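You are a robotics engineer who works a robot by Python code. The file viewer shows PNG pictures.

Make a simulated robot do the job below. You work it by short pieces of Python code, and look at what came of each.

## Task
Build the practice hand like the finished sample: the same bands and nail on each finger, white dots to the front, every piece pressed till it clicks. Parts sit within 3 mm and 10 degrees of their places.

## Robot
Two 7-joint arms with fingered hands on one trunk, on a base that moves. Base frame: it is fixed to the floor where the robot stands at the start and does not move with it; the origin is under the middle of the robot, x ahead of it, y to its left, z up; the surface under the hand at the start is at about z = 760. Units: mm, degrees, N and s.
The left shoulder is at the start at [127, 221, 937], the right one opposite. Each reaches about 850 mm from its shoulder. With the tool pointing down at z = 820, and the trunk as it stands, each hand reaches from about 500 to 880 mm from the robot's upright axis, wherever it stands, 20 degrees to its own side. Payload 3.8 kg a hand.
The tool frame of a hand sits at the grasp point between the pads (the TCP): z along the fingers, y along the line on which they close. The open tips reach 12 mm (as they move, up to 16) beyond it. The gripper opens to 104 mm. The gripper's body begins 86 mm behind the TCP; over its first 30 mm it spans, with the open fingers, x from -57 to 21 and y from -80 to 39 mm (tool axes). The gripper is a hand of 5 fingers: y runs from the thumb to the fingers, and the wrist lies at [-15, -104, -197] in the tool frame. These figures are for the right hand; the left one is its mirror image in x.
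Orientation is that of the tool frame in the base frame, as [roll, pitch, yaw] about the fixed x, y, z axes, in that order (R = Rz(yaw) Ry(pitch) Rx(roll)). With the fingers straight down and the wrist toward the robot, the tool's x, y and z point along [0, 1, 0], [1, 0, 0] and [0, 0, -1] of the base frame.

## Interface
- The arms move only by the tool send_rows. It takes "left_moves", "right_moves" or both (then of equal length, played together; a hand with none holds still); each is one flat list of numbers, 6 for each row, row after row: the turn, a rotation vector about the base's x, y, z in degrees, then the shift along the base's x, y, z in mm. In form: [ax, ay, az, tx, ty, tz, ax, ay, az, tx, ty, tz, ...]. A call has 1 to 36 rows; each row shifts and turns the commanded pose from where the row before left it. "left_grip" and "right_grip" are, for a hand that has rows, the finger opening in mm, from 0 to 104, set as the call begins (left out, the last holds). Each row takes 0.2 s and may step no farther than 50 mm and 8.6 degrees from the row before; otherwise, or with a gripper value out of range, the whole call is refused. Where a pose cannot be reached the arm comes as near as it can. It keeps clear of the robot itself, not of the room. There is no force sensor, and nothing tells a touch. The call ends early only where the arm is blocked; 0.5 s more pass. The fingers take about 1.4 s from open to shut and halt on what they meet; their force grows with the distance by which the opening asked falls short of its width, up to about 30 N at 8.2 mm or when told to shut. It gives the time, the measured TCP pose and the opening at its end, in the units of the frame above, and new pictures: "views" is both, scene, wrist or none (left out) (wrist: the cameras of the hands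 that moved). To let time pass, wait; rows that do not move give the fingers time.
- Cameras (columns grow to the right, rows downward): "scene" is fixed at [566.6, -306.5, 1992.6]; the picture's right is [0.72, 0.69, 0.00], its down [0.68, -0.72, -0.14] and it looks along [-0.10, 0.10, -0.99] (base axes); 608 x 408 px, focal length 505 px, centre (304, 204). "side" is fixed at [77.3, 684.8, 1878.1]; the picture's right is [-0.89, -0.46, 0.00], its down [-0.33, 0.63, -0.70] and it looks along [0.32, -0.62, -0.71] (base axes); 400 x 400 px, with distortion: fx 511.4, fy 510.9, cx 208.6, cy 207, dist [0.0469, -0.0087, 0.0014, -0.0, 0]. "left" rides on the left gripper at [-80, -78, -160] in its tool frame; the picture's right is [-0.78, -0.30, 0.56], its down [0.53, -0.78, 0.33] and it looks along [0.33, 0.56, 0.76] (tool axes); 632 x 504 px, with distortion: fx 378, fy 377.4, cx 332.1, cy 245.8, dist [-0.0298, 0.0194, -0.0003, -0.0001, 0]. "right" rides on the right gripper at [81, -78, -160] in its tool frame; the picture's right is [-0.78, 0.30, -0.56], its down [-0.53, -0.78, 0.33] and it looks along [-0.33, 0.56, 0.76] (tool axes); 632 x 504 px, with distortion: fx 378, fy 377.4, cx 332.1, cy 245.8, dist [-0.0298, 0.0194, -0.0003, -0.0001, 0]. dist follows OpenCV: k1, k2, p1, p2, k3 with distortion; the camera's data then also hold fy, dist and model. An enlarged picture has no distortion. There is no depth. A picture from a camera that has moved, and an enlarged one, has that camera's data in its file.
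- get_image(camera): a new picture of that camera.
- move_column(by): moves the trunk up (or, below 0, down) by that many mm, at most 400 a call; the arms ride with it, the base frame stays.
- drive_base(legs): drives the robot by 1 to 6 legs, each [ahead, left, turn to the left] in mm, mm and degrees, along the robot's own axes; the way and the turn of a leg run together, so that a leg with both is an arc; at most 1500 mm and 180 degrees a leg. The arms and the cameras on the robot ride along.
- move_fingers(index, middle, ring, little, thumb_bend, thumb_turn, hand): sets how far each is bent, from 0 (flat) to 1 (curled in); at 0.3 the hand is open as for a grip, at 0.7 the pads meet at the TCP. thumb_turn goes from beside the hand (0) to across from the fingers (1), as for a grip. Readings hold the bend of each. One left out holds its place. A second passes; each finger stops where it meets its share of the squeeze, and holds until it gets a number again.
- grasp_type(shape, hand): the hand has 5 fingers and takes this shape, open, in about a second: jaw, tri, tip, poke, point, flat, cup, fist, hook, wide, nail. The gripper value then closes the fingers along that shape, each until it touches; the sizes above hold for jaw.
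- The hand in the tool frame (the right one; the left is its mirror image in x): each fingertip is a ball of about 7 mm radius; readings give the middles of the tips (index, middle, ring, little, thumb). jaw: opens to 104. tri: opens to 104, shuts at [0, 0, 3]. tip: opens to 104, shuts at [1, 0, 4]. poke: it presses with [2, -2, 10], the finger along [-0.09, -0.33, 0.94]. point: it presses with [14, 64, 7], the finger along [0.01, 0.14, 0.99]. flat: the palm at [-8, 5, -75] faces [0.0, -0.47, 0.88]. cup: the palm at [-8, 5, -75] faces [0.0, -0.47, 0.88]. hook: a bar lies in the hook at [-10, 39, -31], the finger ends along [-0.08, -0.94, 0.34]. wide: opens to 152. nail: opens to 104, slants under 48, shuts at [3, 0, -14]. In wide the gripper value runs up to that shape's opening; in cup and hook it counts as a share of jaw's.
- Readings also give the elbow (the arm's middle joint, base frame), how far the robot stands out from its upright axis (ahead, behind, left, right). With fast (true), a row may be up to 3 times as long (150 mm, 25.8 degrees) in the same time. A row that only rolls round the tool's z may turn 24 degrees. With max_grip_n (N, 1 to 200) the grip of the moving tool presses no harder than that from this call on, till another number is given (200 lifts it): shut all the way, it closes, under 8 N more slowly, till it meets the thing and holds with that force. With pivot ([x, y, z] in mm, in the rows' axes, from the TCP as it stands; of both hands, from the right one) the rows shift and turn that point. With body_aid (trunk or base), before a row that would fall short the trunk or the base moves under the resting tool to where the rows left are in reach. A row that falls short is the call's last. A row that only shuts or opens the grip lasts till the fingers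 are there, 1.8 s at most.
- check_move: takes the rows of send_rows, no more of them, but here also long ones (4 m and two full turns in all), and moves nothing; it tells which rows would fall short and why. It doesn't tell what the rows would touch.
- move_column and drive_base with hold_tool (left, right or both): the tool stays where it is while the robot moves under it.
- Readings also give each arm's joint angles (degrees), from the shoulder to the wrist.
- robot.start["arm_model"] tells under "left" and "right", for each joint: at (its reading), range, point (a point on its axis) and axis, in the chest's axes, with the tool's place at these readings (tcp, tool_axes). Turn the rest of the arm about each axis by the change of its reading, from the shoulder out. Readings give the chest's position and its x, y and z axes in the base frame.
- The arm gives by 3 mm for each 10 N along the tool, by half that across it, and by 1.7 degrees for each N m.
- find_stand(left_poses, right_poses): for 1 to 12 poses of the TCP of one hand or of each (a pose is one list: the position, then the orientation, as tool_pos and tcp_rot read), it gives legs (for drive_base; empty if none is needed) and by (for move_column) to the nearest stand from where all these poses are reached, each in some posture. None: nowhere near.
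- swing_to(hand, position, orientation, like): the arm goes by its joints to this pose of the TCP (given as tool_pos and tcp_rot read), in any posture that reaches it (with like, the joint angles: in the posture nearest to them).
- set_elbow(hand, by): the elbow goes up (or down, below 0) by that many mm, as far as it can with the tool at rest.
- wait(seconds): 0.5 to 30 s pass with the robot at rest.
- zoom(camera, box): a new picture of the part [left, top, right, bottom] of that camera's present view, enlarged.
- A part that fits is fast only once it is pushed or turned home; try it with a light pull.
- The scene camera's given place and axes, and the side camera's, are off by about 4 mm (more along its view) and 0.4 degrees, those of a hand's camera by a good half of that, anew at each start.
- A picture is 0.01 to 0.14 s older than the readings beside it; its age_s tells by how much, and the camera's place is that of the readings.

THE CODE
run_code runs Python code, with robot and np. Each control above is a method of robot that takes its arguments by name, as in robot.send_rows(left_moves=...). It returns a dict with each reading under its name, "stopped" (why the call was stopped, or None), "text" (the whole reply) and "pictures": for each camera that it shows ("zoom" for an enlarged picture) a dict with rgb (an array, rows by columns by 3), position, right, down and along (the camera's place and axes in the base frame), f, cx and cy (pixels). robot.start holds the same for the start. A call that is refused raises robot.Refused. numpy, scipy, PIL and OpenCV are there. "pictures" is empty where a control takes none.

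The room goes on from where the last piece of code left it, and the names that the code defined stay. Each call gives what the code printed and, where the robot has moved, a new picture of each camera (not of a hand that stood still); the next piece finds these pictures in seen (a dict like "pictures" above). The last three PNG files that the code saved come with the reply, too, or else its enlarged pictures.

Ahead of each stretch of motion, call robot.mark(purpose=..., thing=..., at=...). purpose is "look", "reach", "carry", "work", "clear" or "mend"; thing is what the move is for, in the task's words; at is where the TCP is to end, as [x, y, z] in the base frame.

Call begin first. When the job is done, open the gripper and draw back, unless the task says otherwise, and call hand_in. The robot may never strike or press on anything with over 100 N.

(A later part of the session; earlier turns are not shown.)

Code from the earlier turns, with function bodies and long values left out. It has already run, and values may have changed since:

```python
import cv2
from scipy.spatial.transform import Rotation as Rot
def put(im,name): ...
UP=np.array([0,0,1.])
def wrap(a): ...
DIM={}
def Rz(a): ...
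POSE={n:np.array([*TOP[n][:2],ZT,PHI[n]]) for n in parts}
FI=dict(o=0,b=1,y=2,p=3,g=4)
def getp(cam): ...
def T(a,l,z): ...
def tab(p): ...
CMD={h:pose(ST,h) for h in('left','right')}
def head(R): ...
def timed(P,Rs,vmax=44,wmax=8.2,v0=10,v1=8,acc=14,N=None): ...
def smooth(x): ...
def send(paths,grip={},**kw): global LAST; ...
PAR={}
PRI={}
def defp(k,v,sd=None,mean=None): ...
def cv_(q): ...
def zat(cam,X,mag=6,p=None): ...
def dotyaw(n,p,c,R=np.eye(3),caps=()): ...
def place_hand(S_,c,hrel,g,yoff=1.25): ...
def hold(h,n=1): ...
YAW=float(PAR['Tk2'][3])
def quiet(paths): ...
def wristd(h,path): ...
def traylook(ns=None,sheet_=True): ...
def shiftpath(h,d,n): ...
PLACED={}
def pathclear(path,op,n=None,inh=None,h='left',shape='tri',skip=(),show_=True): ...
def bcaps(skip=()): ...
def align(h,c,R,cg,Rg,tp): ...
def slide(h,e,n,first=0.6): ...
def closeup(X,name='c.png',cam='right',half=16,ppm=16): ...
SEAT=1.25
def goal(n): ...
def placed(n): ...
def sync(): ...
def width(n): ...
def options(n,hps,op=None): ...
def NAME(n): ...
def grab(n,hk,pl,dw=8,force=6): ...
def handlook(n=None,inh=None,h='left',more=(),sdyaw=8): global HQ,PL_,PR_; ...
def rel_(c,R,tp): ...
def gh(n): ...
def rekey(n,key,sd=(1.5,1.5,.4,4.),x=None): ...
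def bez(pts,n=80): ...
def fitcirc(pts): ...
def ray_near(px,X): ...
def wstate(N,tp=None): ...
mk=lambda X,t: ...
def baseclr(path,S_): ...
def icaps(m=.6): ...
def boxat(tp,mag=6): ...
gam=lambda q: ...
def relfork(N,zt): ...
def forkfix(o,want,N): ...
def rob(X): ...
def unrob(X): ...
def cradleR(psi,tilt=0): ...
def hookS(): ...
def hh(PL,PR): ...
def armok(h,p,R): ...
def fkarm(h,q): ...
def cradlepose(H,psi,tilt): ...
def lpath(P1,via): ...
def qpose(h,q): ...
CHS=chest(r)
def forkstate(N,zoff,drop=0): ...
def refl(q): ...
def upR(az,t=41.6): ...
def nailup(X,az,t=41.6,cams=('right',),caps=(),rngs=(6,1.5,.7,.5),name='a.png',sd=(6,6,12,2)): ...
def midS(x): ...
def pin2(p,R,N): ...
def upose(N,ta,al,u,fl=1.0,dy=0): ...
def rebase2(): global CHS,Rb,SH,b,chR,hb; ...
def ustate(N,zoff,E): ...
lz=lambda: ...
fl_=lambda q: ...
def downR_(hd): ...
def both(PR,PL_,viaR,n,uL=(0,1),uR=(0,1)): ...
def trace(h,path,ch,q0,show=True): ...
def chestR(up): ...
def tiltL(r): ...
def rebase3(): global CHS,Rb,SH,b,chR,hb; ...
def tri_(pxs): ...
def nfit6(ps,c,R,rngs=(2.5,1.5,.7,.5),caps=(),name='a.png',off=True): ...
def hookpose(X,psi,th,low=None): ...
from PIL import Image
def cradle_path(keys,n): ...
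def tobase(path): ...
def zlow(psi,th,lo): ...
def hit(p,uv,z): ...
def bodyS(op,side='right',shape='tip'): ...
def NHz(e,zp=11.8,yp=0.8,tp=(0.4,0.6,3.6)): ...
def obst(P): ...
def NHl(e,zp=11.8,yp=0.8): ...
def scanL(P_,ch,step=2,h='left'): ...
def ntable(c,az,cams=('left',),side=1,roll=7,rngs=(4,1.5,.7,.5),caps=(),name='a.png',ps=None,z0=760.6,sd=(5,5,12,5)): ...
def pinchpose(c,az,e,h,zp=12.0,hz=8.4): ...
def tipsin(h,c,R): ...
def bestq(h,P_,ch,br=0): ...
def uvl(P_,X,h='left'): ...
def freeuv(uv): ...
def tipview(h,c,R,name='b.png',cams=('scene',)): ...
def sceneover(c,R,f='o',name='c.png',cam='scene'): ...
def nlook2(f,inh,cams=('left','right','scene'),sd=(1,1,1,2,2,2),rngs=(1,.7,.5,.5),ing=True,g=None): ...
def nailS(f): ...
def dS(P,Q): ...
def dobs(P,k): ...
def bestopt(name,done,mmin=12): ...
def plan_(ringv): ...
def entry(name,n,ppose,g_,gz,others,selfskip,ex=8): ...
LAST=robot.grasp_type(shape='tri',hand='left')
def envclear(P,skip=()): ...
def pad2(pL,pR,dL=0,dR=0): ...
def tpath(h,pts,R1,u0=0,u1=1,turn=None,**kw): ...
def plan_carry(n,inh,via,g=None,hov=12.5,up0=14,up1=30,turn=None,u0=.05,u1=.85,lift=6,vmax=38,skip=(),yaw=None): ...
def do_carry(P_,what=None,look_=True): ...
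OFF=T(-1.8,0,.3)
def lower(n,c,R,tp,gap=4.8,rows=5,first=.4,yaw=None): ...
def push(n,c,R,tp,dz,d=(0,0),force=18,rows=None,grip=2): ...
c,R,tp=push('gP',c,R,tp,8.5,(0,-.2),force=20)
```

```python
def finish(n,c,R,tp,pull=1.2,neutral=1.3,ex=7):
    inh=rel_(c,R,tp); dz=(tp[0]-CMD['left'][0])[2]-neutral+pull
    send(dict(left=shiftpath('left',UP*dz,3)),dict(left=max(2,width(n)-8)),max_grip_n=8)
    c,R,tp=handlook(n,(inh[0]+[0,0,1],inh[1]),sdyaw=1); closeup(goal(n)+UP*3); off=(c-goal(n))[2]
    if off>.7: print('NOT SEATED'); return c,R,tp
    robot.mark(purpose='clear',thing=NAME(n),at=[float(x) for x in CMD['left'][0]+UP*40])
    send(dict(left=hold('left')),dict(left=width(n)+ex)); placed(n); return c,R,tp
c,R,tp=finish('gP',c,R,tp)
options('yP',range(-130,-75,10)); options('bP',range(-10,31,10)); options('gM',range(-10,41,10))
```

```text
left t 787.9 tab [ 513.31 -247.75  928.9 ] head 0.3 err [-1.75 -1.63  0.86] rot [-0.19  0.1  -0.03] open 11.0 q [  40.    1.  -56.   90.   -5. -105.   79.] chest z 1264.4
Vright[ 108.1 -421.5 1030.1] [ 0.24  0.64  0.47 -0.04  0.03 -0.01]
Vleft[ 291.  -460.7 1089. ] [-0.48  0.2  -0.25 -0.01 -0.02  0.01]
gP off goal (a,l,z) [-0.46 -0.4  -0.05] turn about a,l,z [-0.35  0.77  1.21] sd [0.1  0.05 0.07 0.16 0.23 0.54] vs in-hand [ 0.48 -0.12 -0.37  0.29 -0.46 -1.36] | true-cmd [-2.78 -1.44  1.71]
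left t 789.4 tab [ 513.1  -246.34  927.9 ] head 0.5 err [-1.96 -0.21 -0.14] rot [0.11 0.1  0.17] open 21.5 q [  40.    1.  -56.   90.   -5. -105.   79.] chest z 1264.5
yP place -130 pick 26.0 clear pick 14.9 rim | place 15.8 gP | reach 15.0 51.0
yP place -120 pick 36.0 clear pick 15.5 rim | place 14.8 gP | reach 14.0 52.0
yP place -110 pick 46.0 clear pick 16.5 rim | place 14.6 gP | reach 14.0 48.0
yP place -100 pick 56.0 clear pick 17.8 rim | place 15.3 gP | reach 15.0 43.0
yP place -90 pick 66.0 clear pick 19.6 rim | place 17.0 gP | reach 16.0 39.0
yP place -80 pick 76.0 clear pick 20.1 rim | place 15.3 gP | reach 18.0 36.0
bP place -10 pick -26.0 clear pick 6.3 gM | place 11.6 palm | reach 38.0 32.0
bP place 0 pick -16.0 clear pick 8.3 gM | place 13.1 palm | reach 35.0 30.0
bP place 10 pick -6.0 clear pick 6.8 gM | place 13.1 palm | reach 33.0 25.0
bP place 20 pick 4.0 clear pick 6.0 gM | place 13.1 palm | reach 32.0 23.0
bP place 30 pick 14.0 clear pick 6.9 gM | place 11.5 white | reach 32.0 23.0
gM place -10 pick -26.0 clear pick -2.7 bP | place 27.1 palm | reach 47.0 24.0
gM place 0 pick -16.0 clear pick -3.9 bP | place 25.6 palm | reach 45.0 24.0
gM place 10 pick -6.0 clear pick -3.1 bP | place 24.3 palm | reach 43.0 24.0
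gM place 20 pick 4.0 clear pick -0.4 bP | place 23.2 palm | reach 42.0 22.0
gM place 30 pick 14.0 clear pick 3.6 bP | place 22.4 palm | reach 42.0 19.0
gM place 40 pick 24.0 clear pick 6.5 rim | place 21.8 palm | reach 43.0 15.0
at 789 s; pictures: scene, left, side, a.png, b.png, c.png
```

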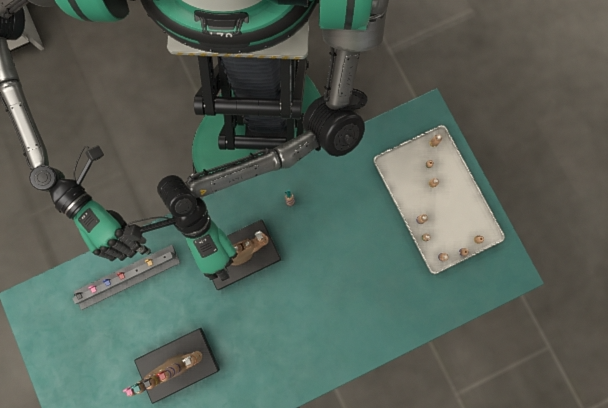

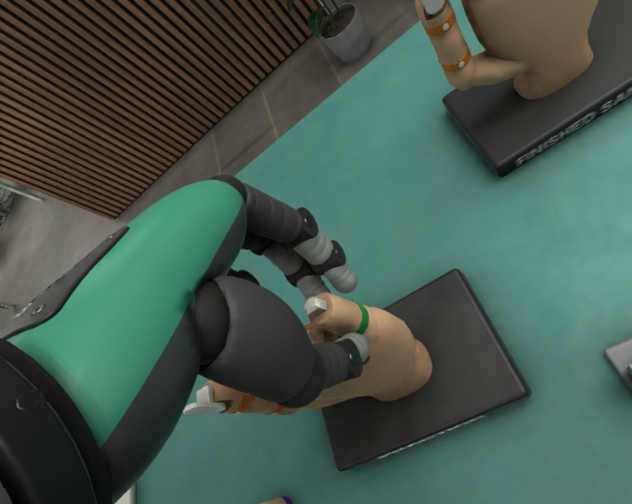

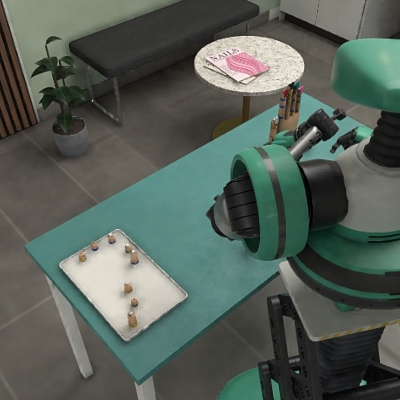

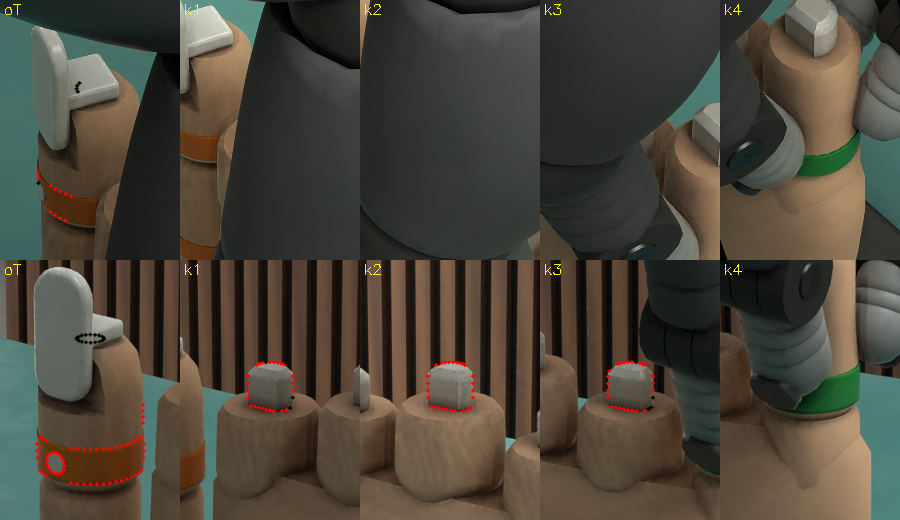

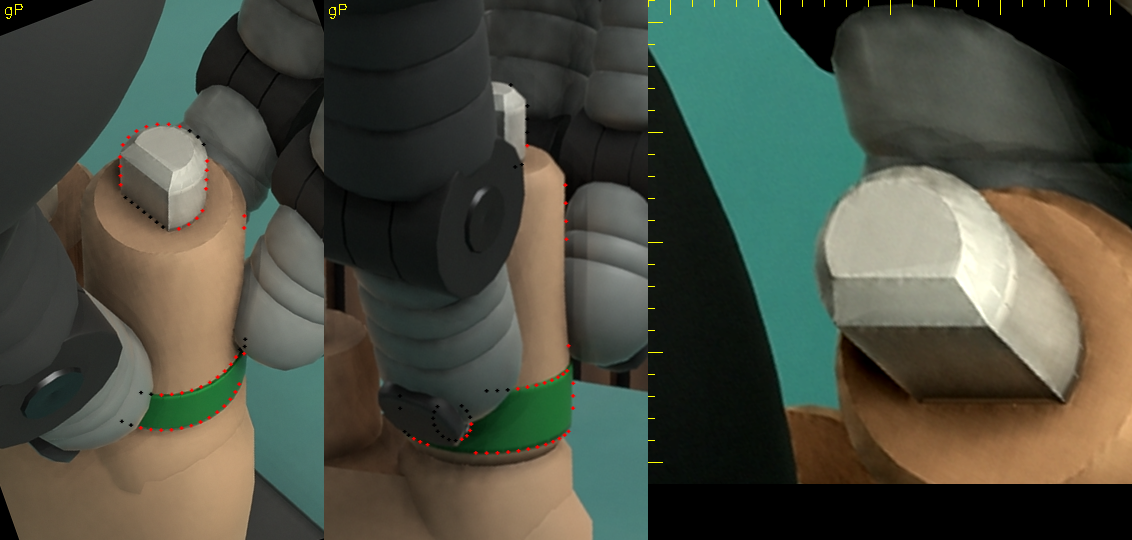

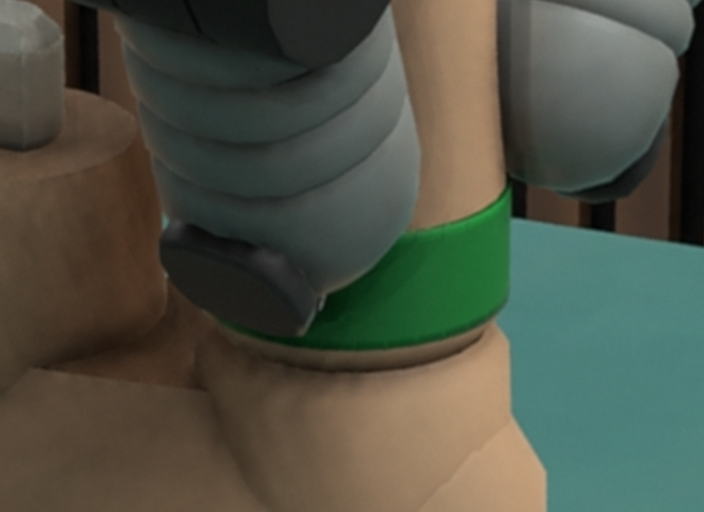

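```python
def plan_reach(n,hk,via,up0=45,up1=22,h0=32,turn=None,u0=.15,u1=.9,op=None,prev=None,vmax=44,pose_=None,g_=None,skip=()):
    _,p,R=place_hand(np.zeros((1,4)),POSE[n] if pose_ is None else pose_,hk,g_ or gh(n),0); hov=(p+UP*h0-OFF,R); s=CMD['left']; turn=hk-head(s[1]) if turn is None else turn; op=op or width(n)+11
    a=s[0]+UP*up0; X=np.r_[np.linspace(s[0],a,15)[:-1],bez([a,a+UP*25]+list(via)+[hov[0]+UP*up1]*3+[hov[0]])]
    d=np.r_[0,np.cumsum(np.linalg.norm(np.diff(X,axis=0),axis=1))]; u=np.clip((d/d[-1]-u0)/(u1-u0),0,1); u=.6*u+.4*smooth(u)
    rest=Rot.from_matrix(R@(Rz(turn)@s[1]).T).as_rotvec(); path=timed(X,np.array([Rot.from_rotvec(rest*x).as_matrix()@Rz(turn*x)@s[1] for x in u]),vmax=vmax,v0=9,v1=7,acc=11)
    cl=pathclear(path,min(op,LAST['left_opening']+2),skip=(prev,)+skip); cl2=pathclear(path[:6],LAST['left_opening'],show_=False)
    d=wristd('left',path); tx=quiet(dict(left=path)); print('rows',len(path),'turn',round(turn),'wrist',d.min().round(),d.max().round(),tx.split('\n')[0][:220])
    return dict(path=path,ok=tx.startswith('every row') and cl>2.4,op=op,at=p,n=n,hk=hk)
def do_reach(P_,ns=None,what=None):
    assert P_['ok']; robot.mark(purpose='reach',thing=what or NAME(P_['n']),at=[float(x) for x in P_['at']])
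    send(dict(left=P_['path']),dict(left=P_['op']),max_grip_n=6)
    if what: return getp('left')
    pl=traylook(ns); n=P_['n']; print(n,tab(POSE[n][:3]),'yaw',round(POSE[n][3],1),'dot',dotyaw(n,cv_(zat('left',POSE[n][:3]+UP*10,p=pl,mag=5)),POSE[n][:3])); return pl
PRc=plan_reach('yP',56,[T(600,-120,1000),T(640,120,900),T(560,300,860)],up0=30,prev='gP')
```

```text
hand clearance 9.3 to yP at row 18 of 19; 
hand clearance -0.7 to gP at row 0 of 6; 
rows 19 turn 56 wrist 285.0 478.0 every row is in reach
at 789 s; pictures: scene, side
```

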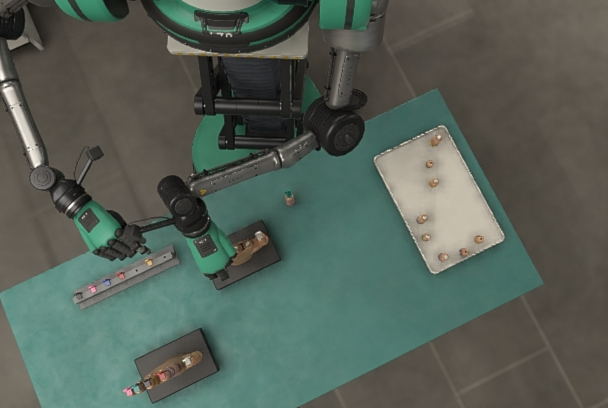

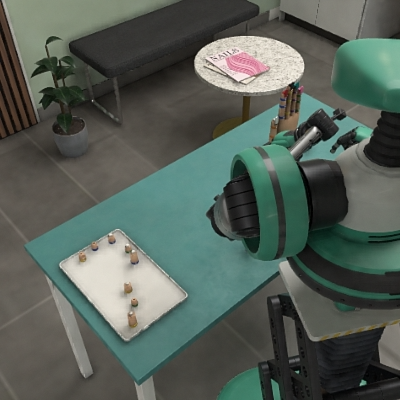

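```python
pl=do_reach(PRc)
```

```text
left t 793.7 tab [471.48 343.32 828.1 ] head 55.8 err [-1.71  0.18 -0.61] rot [-0.03 -0.22 -0.2 ] open 27.0 q [-57.  26.  24. 135.  -4. -80.  94.] chest z 1262.9
Vleft[544.   45.1 988.7] [ 0.19  0.39 -0.27 -0.01 -0.05  0.03]
yP [471.33 343.23 764.89] yaw 314.9 dot (np.float64(0.4615401923499556), np.float64(-45.75557198918406))
at 794 s; pictures: scene, left, side, a.png
```

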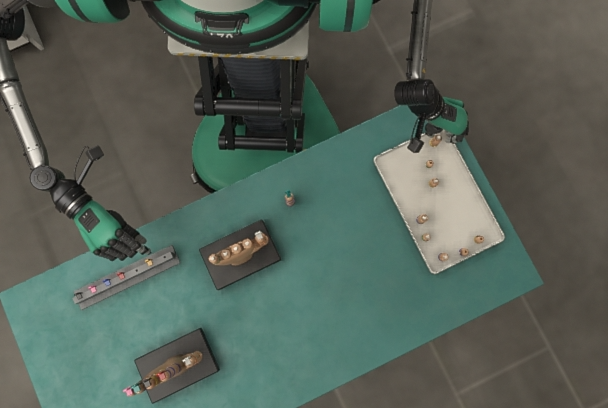

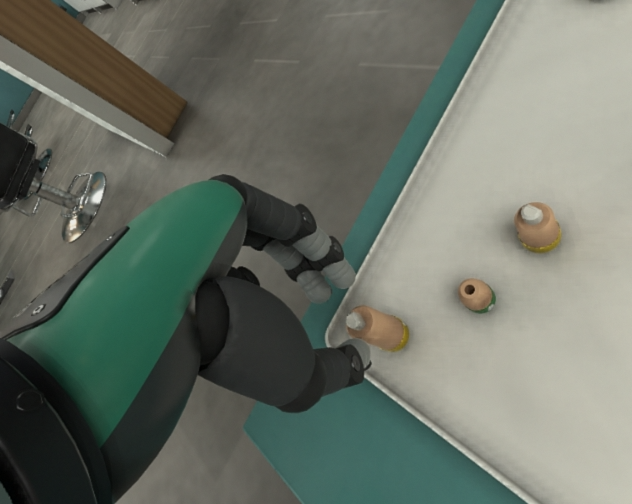

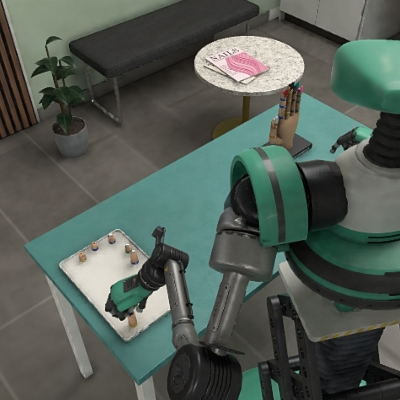

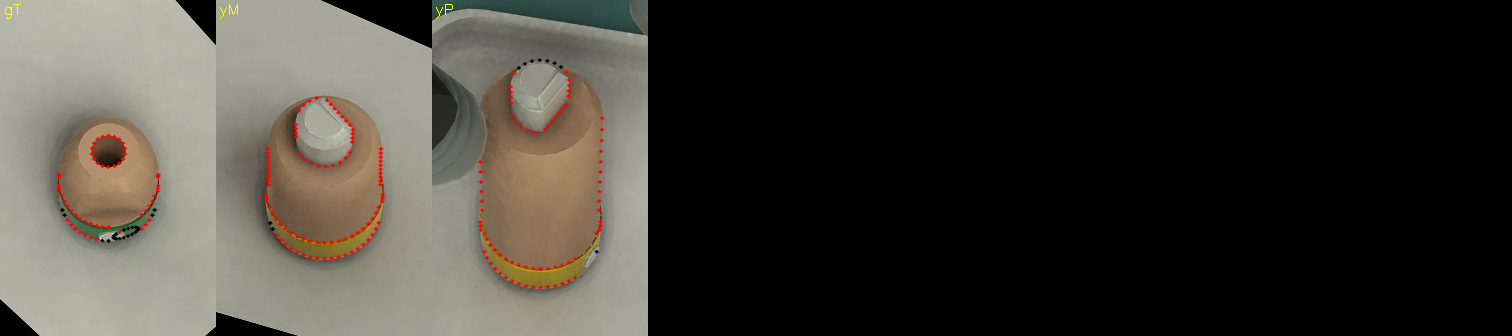

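```python
sc,a_=dotyaw('gT',cv_(zat('left',POSE['gT'][:3]+UP*10,p=pl,mag=5)),POSE['gT'][:3]); print(sc,a_,POSE['gT'][3])
x_=POSE['gT'].copy(); x_[3]=x_[3]+wrap(a_-x_[3]); rekey('gT','RgT',sd=(.5,.5,.3,3),x=x_); traylook(['gT'],sheet_=False); print(POSE['gT'][3])
INH=grab('yP',56,pl); put(np.array(Image.open('a.png').reduce(2)),'a.png')
PC=plan_carry('yP',INH,[T(560,330,860),T(660,200,880),T(640,-100,1020)],up0=45,turn=-156,u0=.15,u1=.85)
print([o and o[0] for o in trace('left',PC['path'][::3],CHS,LAST['left_joint angles'])])
```

```text
0.5610908955401829 -121.78753577725371 252.03733685532578
Vleft[544.   45.1 988.7] [ 0.18  0.37 -0.25 -0.02 -0.05  0.03]
235.92317119560536
left t 794.7 tab [471.94 343.81 795.7 ] head 56.2 err [-2.52  1.39 -0.29] rot [-0.1   0.1  -0.03] open 27.0 q [-53.  26.  20. 129.  -6. -78.  95.] chest z 1263.0
yP in hand: base [ 0.51 -0.55 32.01] axis [ 0. -0. -1.] change [-0.45 -0.17  0.1   0.09 -0.17 -0.05] sd [0.08 0.12 0.24 0.08 0.07 0.36] tips [[-8.9, 20.3, 4.2], [7.5, 20.8, 3.7], [-0.2, -20.6, 3.1]]
left t 795.8 tab [471.66 343.71 795.9 ] head 56.2 err [-2.8   1.28 -0.09] rot [-0.1   0.1  -0.03] open 15.8 q [-53.  26.  20. 129.  -6. -78.  95.] chest z 1263.0
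yP in hand: base [-0.53 -0.35 31.94] axis [ 0.03  0.02 -1.  ] change [ 1.06  0.02  0.07 -1.68 -1.26  4.  ] sd [0.09 0.12 0.28 0.14 0.12 0.6 ] tips [[-9.1, 13.2, 4.2], [8.9, 14.5, 4.1], [-1.7, -15.6, 2.7]]
hand clearance 24.8 to gP at row 28 of 29; piece 5.4 to palm at row 28
rows 29 turn -160 head -104 wrist 287.0 446.0 every row is in reach
[[-54.0, 25.0, 22.0, 131.0, -5.0, -80.0, 93.0], [-39.0, 28.0, 19.0, 133.0, -3.0, -94.0, 88.0], [-32.0, 34.0, 13.0, 135.0, 0.0, -90.0, 73.0], [-27.0, 39.0, 10.0, 136.0, 9.0, -83.0, 58.0], [-20.0, 40.0, 8.0, 135.0, 21.0, -77.0, 36.0], [-10.0, 42.0, 3.0, 131.0, 35.0, -75.0, 15.0], [5.0, 41.0, -7.0, 124.0, 50.0, -77.0, -6.0], [21.0, 33.0, -16.0, 113.0, 58.0, -86.0, -26.0], [35.0, 22.0, -27.0, 103.0, 60.0, -91.0, -35.0], [35.0, 15.0, -31.0, 100.0, 54.0, -88.0, -32.0]]
at 796 s; pictures: scene, left, side, a.png
```

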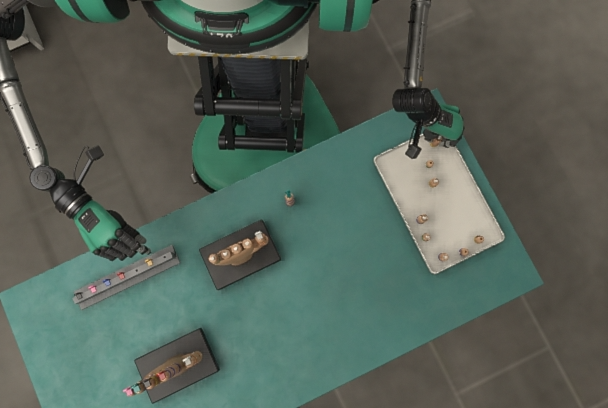

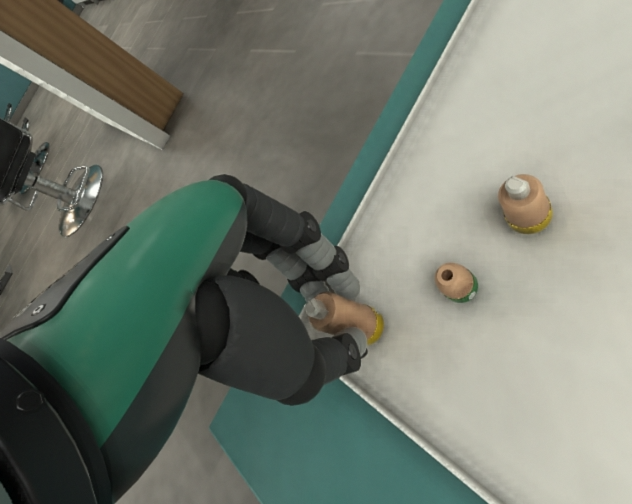

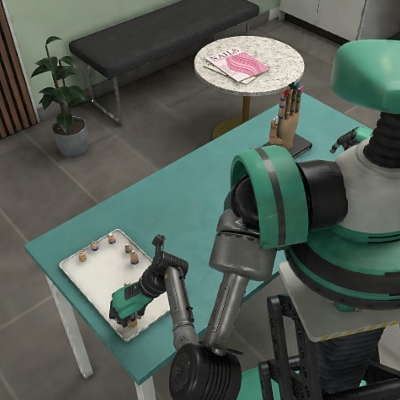

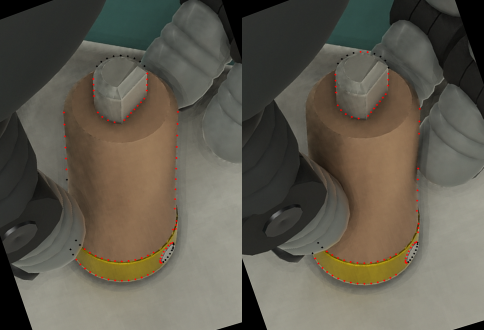

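```python
import os
def brief(n=None,keep=True):
    """one compact picture instead of three"""
    b_=np.array(Image.open('b.png')); ims=[cv2.resize(b_,None,fx=.7,fy=.7,interpolation=cv2.INTER_AREA)]
    if n: v=closeup(goal(n)+UP*3,None,half=17,ppm=11); ims.append(v['rgb'])
    H=max(i.shape[0] for i in ims); out_=np.hstack([np.pad(i,((0,H-i.shape[0]),(0,0),(0,0))) for i in ims])
    for f in('a.png','b.png','c.png'):
        if os.path.exists(f): os.replace(f,f[0]+'.bak')
    put(out_,'d.png')
c,R,tp=do_carry(PC); brief('yP')
```

```text
left t 796.7 tab [472.42 341.97 801.7 ] head 56.3 err [-2.04 -0.46 -0.29] rot [-0.02  0.05  0.07] open 13.1 q [-54.  26.  20. 130.  -6. -78.  95.] chest z 1263.0
yP in hand: base [ 0.48  0.68 32.8 ] axis [ 0.01 -0.02 -1.  ] change [-0.76  1.27 -0.81  2.38  0.3  -0.33] sd [0.17 0.3  0.64 0.22 0.18 0.5 ] tips [[-7.8, 12.3, 3.7], [9.4, 12.7, 4.4], [0.2, -16.2, 2.2]]
left t 803.0 tab [ 513.61 -195.36  967.9 ] head -103.9 err [-2.4   1.01 -0.26] rot [-0.1   0.02 -0.18] open 14.0 q [ 43.  27. -45. 100.  65. -76. -27.] chest z 1266.5
Vright[ 108.  -421.2 1029.9] [-0.06  0.23  0.59 -0.01 -0.02 -0.01]
Vleft[ 388.7 -255.3 1126.9] [-0.51  0.48 -0.49 -0.02 -0.   -0.03]
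yP off goal (a,l,z) [ 1.03 -0.28 11.69] turn about a,l,z [0.31 0.91 0.88] sd [0.06 0.04 0.03 0.09 0.09 0.35] vs in-hand [-0.7   0.47 -0.83  1.25  0.42  0.92] | true-cmd [-1.51  0.24  0.33]
at 803 s; pictures: scene, left, side, d.png
```

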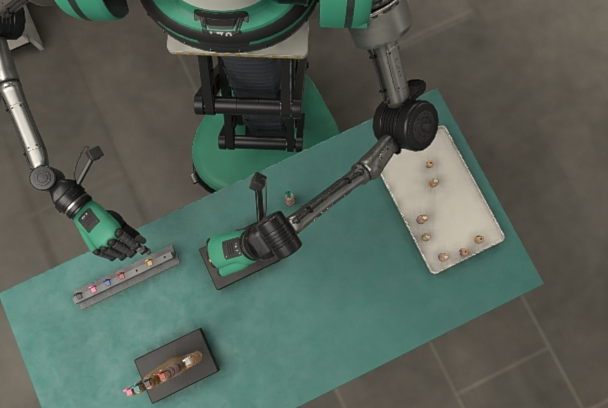

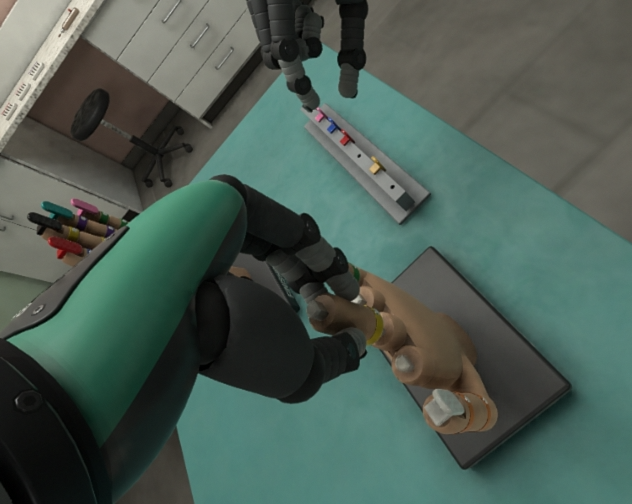

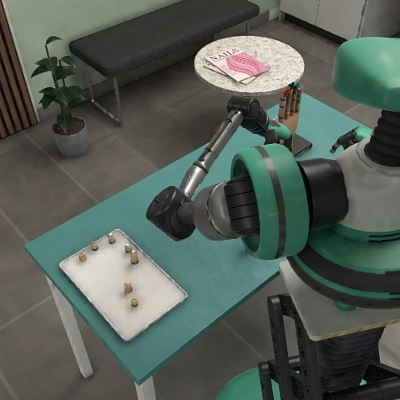

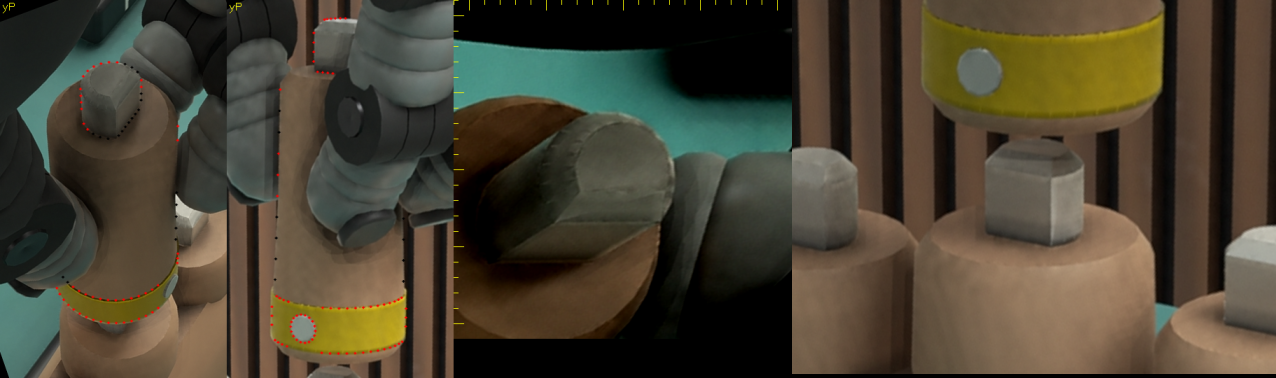

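```python
def offs(n,c,R): return tab(c-goal(n)),tab(np.degrees(Rot.from_matrix(R@Rz(YAW).T).as_rotvec()))
def insert(n,c,R,tp,total=16.5,force=19):
    c,R,tp=lower(n,c,R,tp,gap=4.8); o,w=offs(n,c,R)
    if np.hypot(*o[:2])>.8 or np.hypot(*w[:2])>3 or o[2]>7.0: print('not straight on the peg'); return c,R,tp
    load=(tp[0]-CMD['left'][0])[2]-.8; dz=o[2]+1.5+8.6-load; print('push',dz.round(1))
    return push(n,c,R,tp,dz,(0,0),force=force,rows=6)
c,R,tp=insert('yP',c,R,tp); brief('yP')
```

```text
left t 804.2 tab [ 512.64 -194.77  963.  ] head -104.6 err [-1.83  1.14  1.74] rot [-0.2   0.11 -0.  ] open 14.1 q [ 43.  27. -46. 100.  65. -75. -28.] chest z 1266.6
Vleft[ 387.6 -251.9 1121. ] [ 0.03  0.7   0.03 -0.03  0.01 -0.03]
Vright[ 107.9 -421.  1030. ] [-0.04  0.25  0.47 -0.02 -0.02  0.  ]
yP off goal (a,l,z) [ 0.07 -0.13  6.99] turn about a,l,z [-0.33  0.06 -0.12] sd [0.06 0.04 0.03 0.09 0.09 0.35] vs in-hand [-0.12  0.07  0.23  0.11  0.06 -0.14] | true-cmd [-1.55  0.28  2.29]
push 15.6
left t 805.6 tab [ 511.88 -195.59  953.5 ] head -104.7 err [-2.59  0.32  7.84] rot [-0.42  0.07 -0.11] open 12.8 q [ 42.  27. -46.  99.  64. -74. -29.] chest z 1266.9
[[-8.4, 10.9, 3.2], [10.0, 12.2, 2.4], [24.9, -5.4, -65.5], [37.0, -5.5, -70.6], [1.2, -13.8, 2.6]]
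Vright[ 108.5 -420.6 1029.8] [-0.07 -0.03 -0.57  0.01 -0.01 -0.04]
Vleft[ 387.4 -250.5 1112.9] [-0.18  0.14  1.08  0.01 -0.01 -0.04]
yP off goal (a,l,z) [ 0.08 -0.09  0.15] turn about a,l,z [ 1.71 -0.66  2.15] sd [0.06 0.04 0.03 0.1  0.1  0.33] vs in-hand [-0.43 -0.61  1.31 -2.25  0.58  2.28] | true-cmd [-2.05 -0.15  9.75]
at 806 s; pictures: scene, left, side, d.png
```

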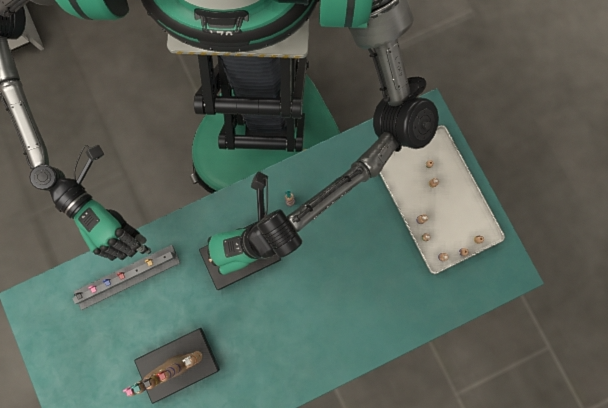

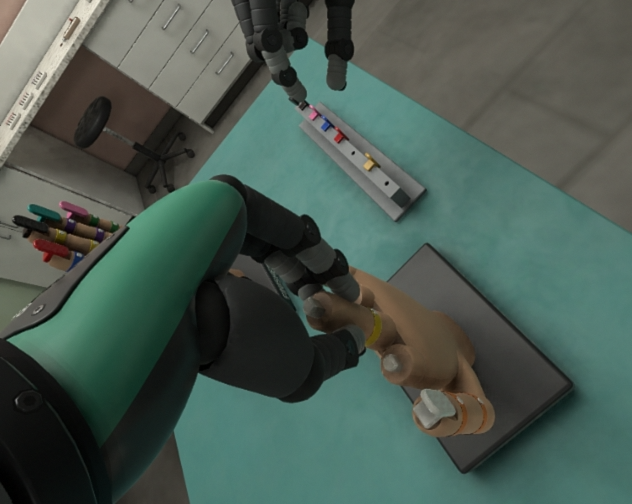

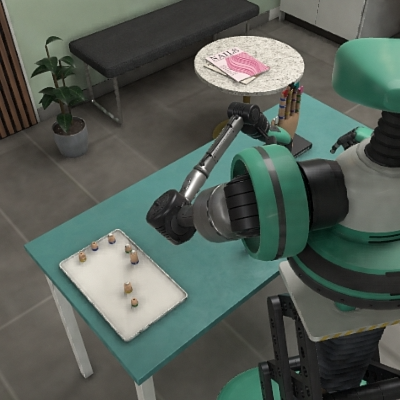

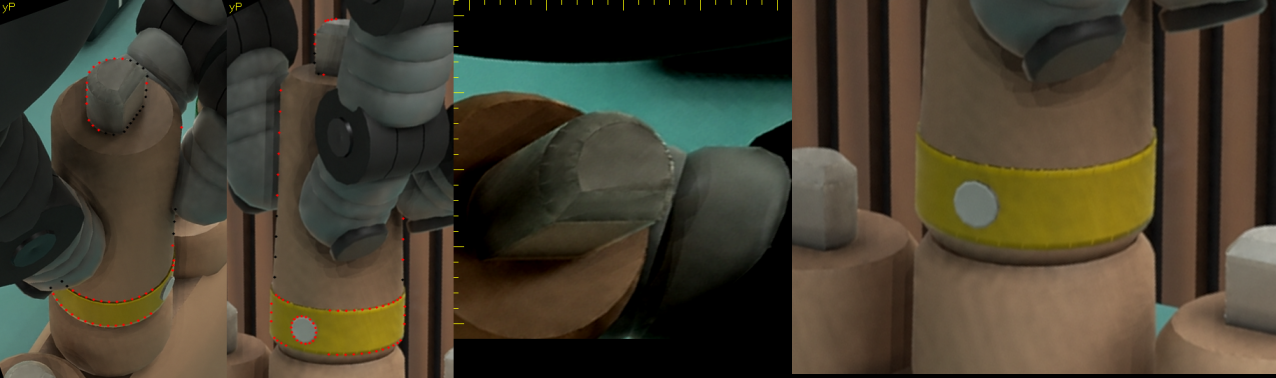

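```python
def finish(n,c,R,tp,pull=2.2,neutral=.6,ex=7,go=True):
    inh=rel_(c,R,tp); dz=(tp[0]-CMD['left'][0])[2]-neutral+pull+1.0
    send(dict(left=shiftpath('left',UP*dz,3)),dict(left=max(2,width(n)-8)),max_grip_n=8)
    c,R,tp=handlook(n,(inh[0]+[0,0,1.5],inh[1]),sdyaw=1); o,w=offs(n,c,R)
    if o[2]>.7 or not go: print('NOT RELEASED'); return c,R,tp
    robot.mark(purpose='clear',thing=NAME(n),at=[float(x) for x in CMD['left'][0]+UP*40])
    send(dict(left=hold('left')),dict(left=width(n)+ex)); placed(n)
    c,R,tp=handlook(n,rel_(c,R,tp),sdyaw=1); return c,R,tp
c,R,tp=finish('yP',c,R,tp); brief('yP')
```

```text
left t 806.7 tab [ 511.95 -195.78  955.7 ] head -104.4 err [-2.52  0.14 -2.31] rot [0.04 0.26 0.2 ] open 12.2 q [ 42.  27. -46. 100.  64. -75. -28.] chest z 1267.0
Vright[ 108.2 -422.5 1030.2] [-0.85 -0.04  0.42 -0.02 -0.02  0.02]
Vleft[ 388.5 -252.7 1114.7] [-0.24 -0.52  0.17  0.02 -0.   -0.04]
yP off goal (a,l,z) [ 0.13 -0.03  0.08] turn about a,l,z [ 1.01 -0.88  2.26] sd [0.06 0.04 0.03 0.09 0.1  0.32] vs in-hand [ 0.36  0.09 -0.15  1.22  0.45  0.09] | true-cmd [-1.5  -0.24 -1.02]
left t 808.2 tab [ 512.62 -195.85  957.7 ] head -104.7 err [-1.85  0.07 -0.31] rot [-0.18  0.21 -0.1 ] open 23.7 q [ 42.  27. -46. 100.  64. -75. -28.] chest z 1267.1
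Vright[ 108.  -422.1 1030.2] [-0.83  0.01  0.44 -0.01 -0.02  0.01]
Vleft[ 388.2 -251.9 1116. ] [-0.44 -0.68  0.24  0.02 -0.01 -0.02]
yP off goal (a,l,z) [ 0.12 -0.08 -0.  ] turn about a,l,z [ 1.03 -0.78  2.33] sd [0.09 0.09 0.05 0.16 0.17 0.99] vs in-hand [-0.01 -0.1  -1.94 -0.19 -0.23  0.04] | true-cmd [-1.63 -0.29  0.85]
at 808 s; pictures: scene, left, side, d.png
```

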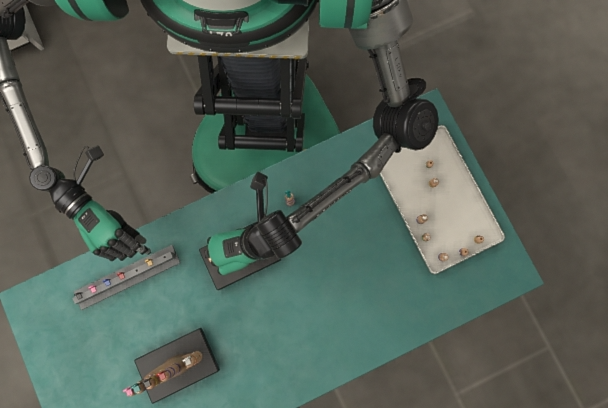

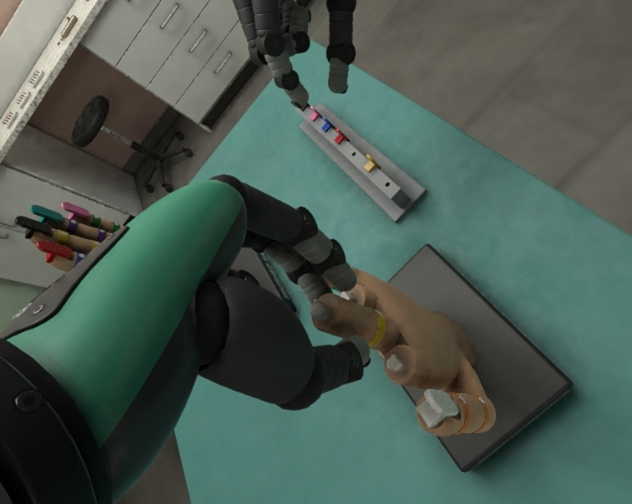

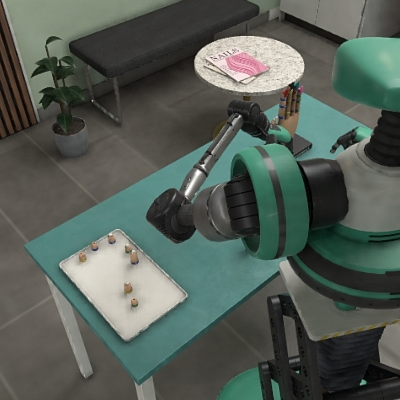

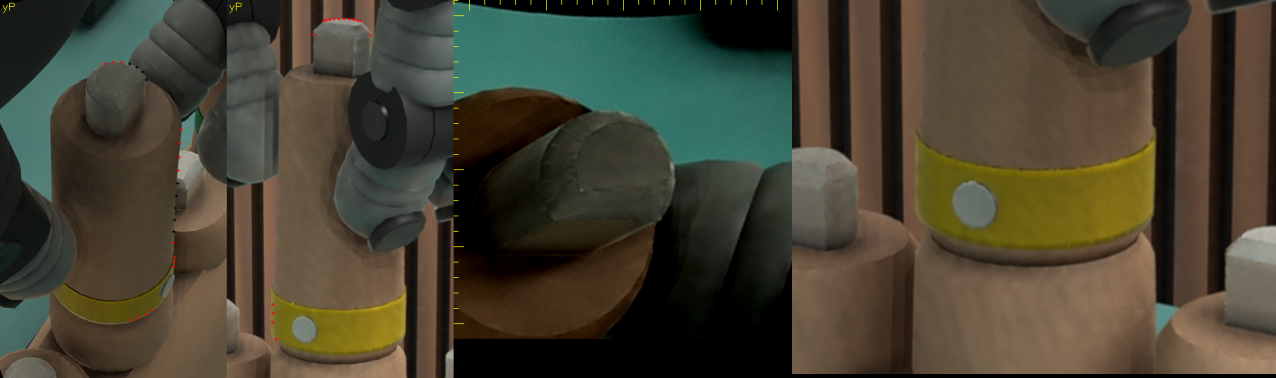

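```python
goal0=goal
def parent(n): return None if n[1]=='P' else n[0]+('P' if n[1]=='M' or n[0]=='o' else 'M')
def goal(n):
    pa=parent(n)
    if pa is None: return goal0(n)
    if 'k'+pa in POSE: return POSE['k'+pa][:3]+UP*SEAT
    return goal(pa)+UP*(DIM[pa]['L']+SEAT)
def gyaw(n):
    pa=parent(n); return YAW if pa is None or 'k'+pa not in POSE else YAW+.6*wrap(POSE['k'+pa][3]-YAW)
def addpeg(n,c,R):
    k='k'+n; top=c+R@UP*DIM[n]['L']; yw=np.degrees(np.arctan2(R[1,0],R[0,0])); DIM[k]=dict(DIM['k1'])
    for key,v,sd in(('D'+k,[10,10,0],[1e-4]*3),('T'+k,np.r_[top,yw],[.6,.6,.4,1.5])): PAR.pop(key,None); defp(key,v,sd)
    PRI['D'+k]=PRI['Dk1']; sync()
def refs():
    o=[]
    for f,i in FI.items():
        st=[f+k for k in 'PMT' if f+k in PLACED]; o.append(('k'+st[-1] if 'k'+st[-1] in POSE else st[-1]) if st else 'k%d'%i)
    return o
_bc=bcaps
def bcaps(skip=()): return _bc(tuple(skip)+tuple(k[1:] for k in skip if len(k)==3))
addpeg('gP',goal('gP')+T(-.3,-.3,0),Rot.from_rotvec(np.radians(T(-.35,.77,0))).as_matrix()@Rz(YAW+1.2)); addpeg('yP',c,R)
print(refs(),tab(goal('yM')-goal0('yM')),tab(goal('gM')-goal0('gM')))
rekey('bP','RbP',sd=(1.5,1.5,.3,4))
PRc=plan_reach('bP',-16,[T(600,-120,1020),T(640,120,900)],up0=32,prev='yP')
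if PRc['ok']:
    pl=do_reach(PRc); A1=np.array(Image.open('a.png')); handlook(); A2=np.array(Image.open('a.png'))[260:]; put(np.vstack([A1[:,:1080],np.pad(A2,((0,0),(0,180),(0,0)))]),'a.png')
    for k in('kyP','kgP'): print(k,tab(POSE[k][:3]-goal0(k[1:])-UP*DIM[k[1:]]['L']),POSE[k][3])
```

```text
['oT', 'k1', 'kyP', 'k3', 'kgP'] [-0.46 -0.87 -0.01] [ 0.13 -0.11 -0.  ]
hand clearance 9.6 to bP at row 17 of 18; 
hand clearance 0.9 to yP at row 0 of 6; 
rows 18 turn 89 wrist 347.0 443.0 every row is in reach
left t 812.2 tab [627.73 224.05 823.2 ] head -16.1 err [-1.89 -0.87 -0.37] rot [-0.32 -0.01 -0.1 ] open 26.2 q [-39.  57.  15. 114.  32. -41.  37.] chest z 1264.7
Vleft[556.4 -28.8 983.8] [ 0.03  0.85  0.16 -0.05 -0.01  0.03]
bP [628.18 223.48 764.8 ] yaw 143.7 dot (np.float64(0.5265361413070964), np.float64(-215.40001693108647))
Vright[ 108.2 -422.1 1030.1] [-0.75 -0.05  0.4   0.   -0.04  0.  ]
kyP [-0.48 -0.99  0.06] 161.4976530296896
kgP [-0.05 -0.01 -0.06] 160.39211626192346
at 812 s; pictures: scene, left, side, a.png
```

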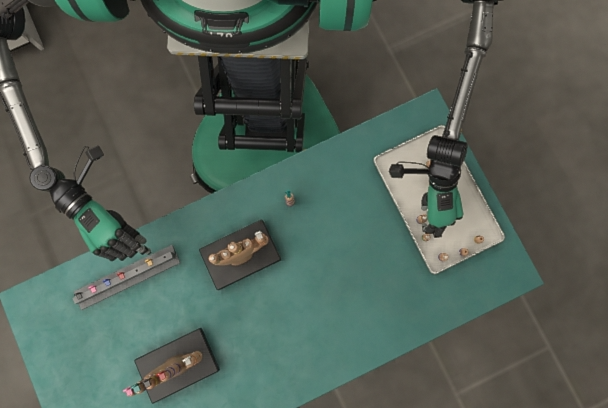

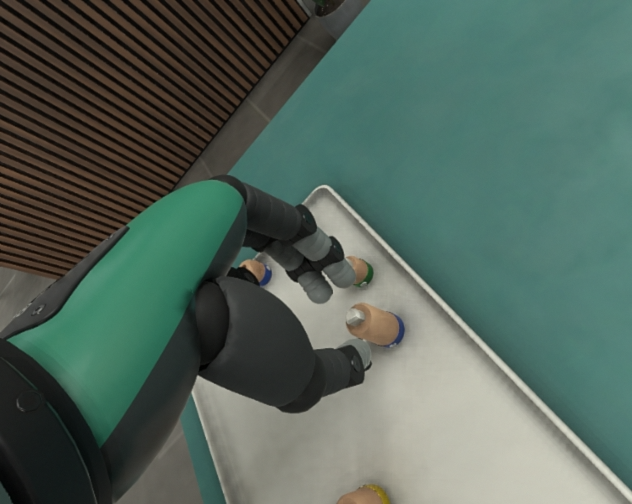

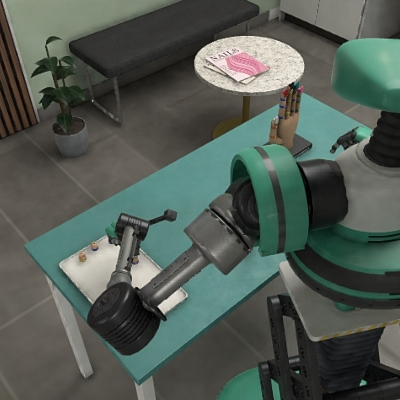

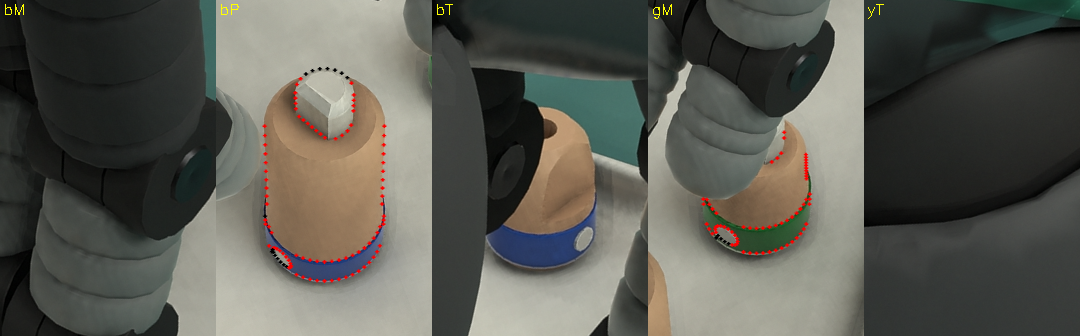

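```python
options('bP',[5,10,15])
INH=grab('bP',-6,pl); put(np.array(Image.open('a.png').reduce(2)),'a.png')
PC=plan_carry('bP',INH,[T(640,150,860),T(620,-40,990)],up0=40,u0=.15)
```

```text
bP place 5 pick -10.0 clear pick 7.6 gM | place 5.8 yP | reach 34.0 27.0
bP place 10 pick -5.0 clear pick 6.4 gM | place 7.2 yP | reach 33.0 25.0
bP place 15 pick -0.0 clear pick 5.7 gM | place 7.3 yP | reach 33.0 23.0
left t 813.7 tab [627.24 222.8  791.6 ] head -6.0 err [-3.33  0.1   0.18] rot [-0.07  0.08 -0.18] open 26.2 q [-31.  49.   7. 110.  19. -47.  47.] chest z 1264.7
bP in hand: base [-0.02 -0.66 27.09] axis [ 0. -0. -1.] change [0.33 0.18 0.   0.06 0.1  0.05] sd [0.09 0.11 0.24 0.08 0.07 0.39] tips [[-8.5, 20.3, 3.8], [8.2, 19.4, 4.3], [0.5, -22.0, 3.6]]
left t 815.0 tab [627.18 222.67 791.7 ] head -6.0 err [-3.39 -0.02  0.28] rot [-0.08 -0.02 -0.18] open 12.8 q [-31.  49.   7. 110.  19. -47.  47.] chest z 1264.7
bP in hand: base [ 0.52  0.06 27.  ] axis [-0.01 -0.   -1.  ] change [-0.61 -0.65  0.09 -0.41  0.04  2.27] sd [0.11 0.13 0.29 0.16 0.14 1.41] tips [[-7.6, 11.1, 4.2], [9.1, 12.9, 3.9], [-0.3, -14.8, 3.2]]
hand clearance 7.3 to yP at row 16 of 17; piece 3.8 to yP at row 16
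rows 17 turn 13 head 7 wrist 333.0 420.0 every row is in reach
at 815 s; pictures: scene, left, side, a.png
```

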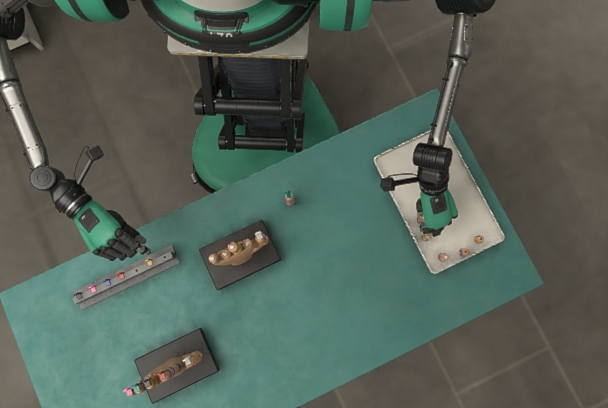

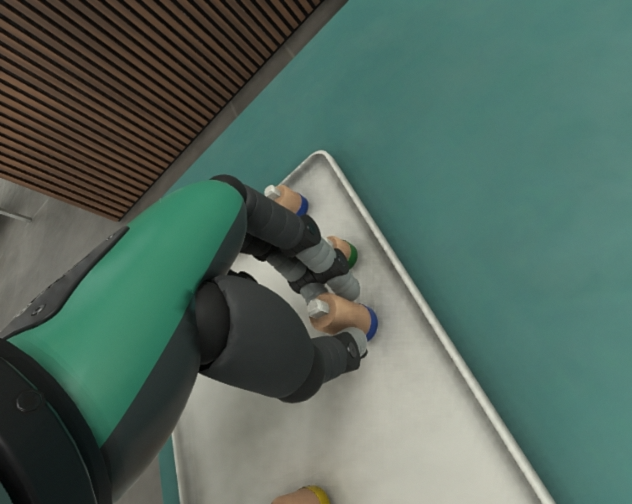

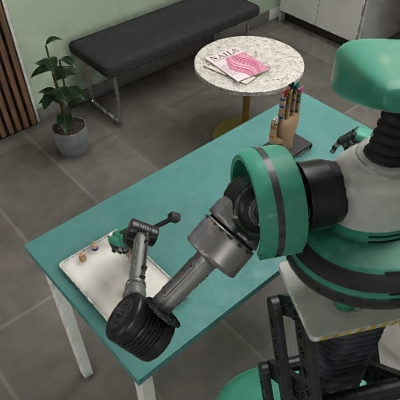

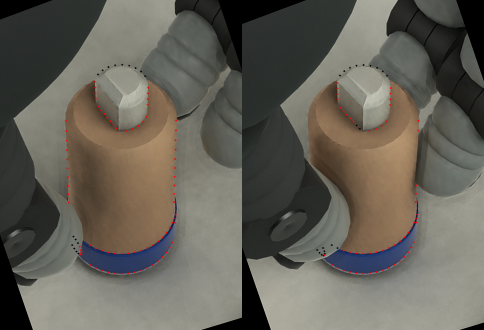

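```python
def lower(n,c,R,tp,gap=4.8,rows=5,first=.4,yaw=None):
    inh=rel_(c,R,tp); g=goal(n); robot.mark(purpose='work',thing=NAME(n)+' (press till it clicks)',at=[float(x) for x in tp[0]+g-c])
    e=align('left',c,R,g+UP*gap,Rz(gyaw(n) if yaw is None else yaw),tp); send(dict(left=slide('left',e,rows,first)))
    return handlook(n,inh,sdyaw=2)
def push(n,c,R,tp,dz,d=(0,0),force=18,rows=None,grip=2,first=.4):
    inh=rel_(c,R,tp); rows=rows or max(2,int(np.ceil(dz/2.5))); s=CMD['left']
    send(dict(left=slide('left',(s[0]+T(d[0],d[1],-dz),s[1]),rows,first)),dict(left=grip),max_grip_n=force)
    return handlook(n,inh,sdyaw=1)
def fixtilt(n,c,R,tp,k=1.0,want=(0,0)):
    o,w=offs(n,c,R); h_=(tp[0]-c)[2]-3.5; return np.clip(k*np.radians(1)*h_*np.array([-(w[1]-want[1]),w[0]-want[0]]),-1.3,1.3)
def insert(n,c,R,tp,force=19,want=(0,0)):
    c,R,tp=lower(n,c,R,tp,gap=4.8); o,w=offs(n,c,R)
    if np.hypot(*o[:2])>.8 or np.hypot(*w[:2])>3 or o[2]>7.3: print('not straight on the peg'); return c,R,tp
    load=(tp[0]-CMD['left'][0])[2]-.8; c,R,tp=push(n,c,R,tp,o[2]-4.5+1.8+5.5-load,fixtilt(n,c,R,tp,.7,want),force); o,w=offs(n,c,R)
    if np.hypot(*o[:2])>.8 or np.hypot(*w[:2])>3.5 or o[2]>6: print('not going on'); return c,R,tp
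    load=(tp[0]-CMD['left'][0])[2]-.8; d=fixtilt(n,c,R,tp,1.2,want); print('side correction',d.round(2))
    return push(n,c,R,tp,o[2]+.3+8.8-load,d,force+1)
c,R,tp=do_carry(PC); brief('bP')
```

```text
left t 815.9 tab [628.13 222.7  798.1 ] head -6.0 err [-2.44  0.01  0.68] rot [-0.18 -0.01 -0.18] open 12.7 q [-31.  50.   8. 111.  20. -48.  47.] chest z 1264.7
bP in hand: base [ 0.29 -0.14 26.4 ] axis [-0.01 -0.01 -1.  ] change [ 0.17  0.25  0.61 -0.1   0.12  0.49] sd [0.27 0.31 0.8  0.25 0.17 0.86] tips [[-7.6, 11.1, 4.2], [9.1, 12.9, 3.9], [-0.3, -14.8, 3.2]]
left t 819.7 tab [ 513.61 -172.17  957.9 ] head 6.9 err [-1.95 -0.79 -0.29] rot [-0.    0.   -0.16] open 11.8 q [  26.    0.  -43.  106.  -22. -113.   66.] chest z 1265.4
Vleft[ 325.1 -400.8 1117.4] [ 0.57 -0.52 -0.08  0.01  0.01  0.03]
Vright[ 108.  -422.  1030.1] [-0.85 -0.02  0.22 -0.01 -0.01  0.02]
bP off goal (a,l,z) [-0.13  0.14 12.06] turn about a,l,z [-1.23  0.72 -0.48] sd [0.06 0.05 0.04 0.13 0.14 0.41] vs in-hand [ 0.33  0.3  -0.36  1.62 -1.   -0.31] | true-cmd [-1.71  0.41  0.24]
at 820 s; pictures: scene, left, side, d.png
```

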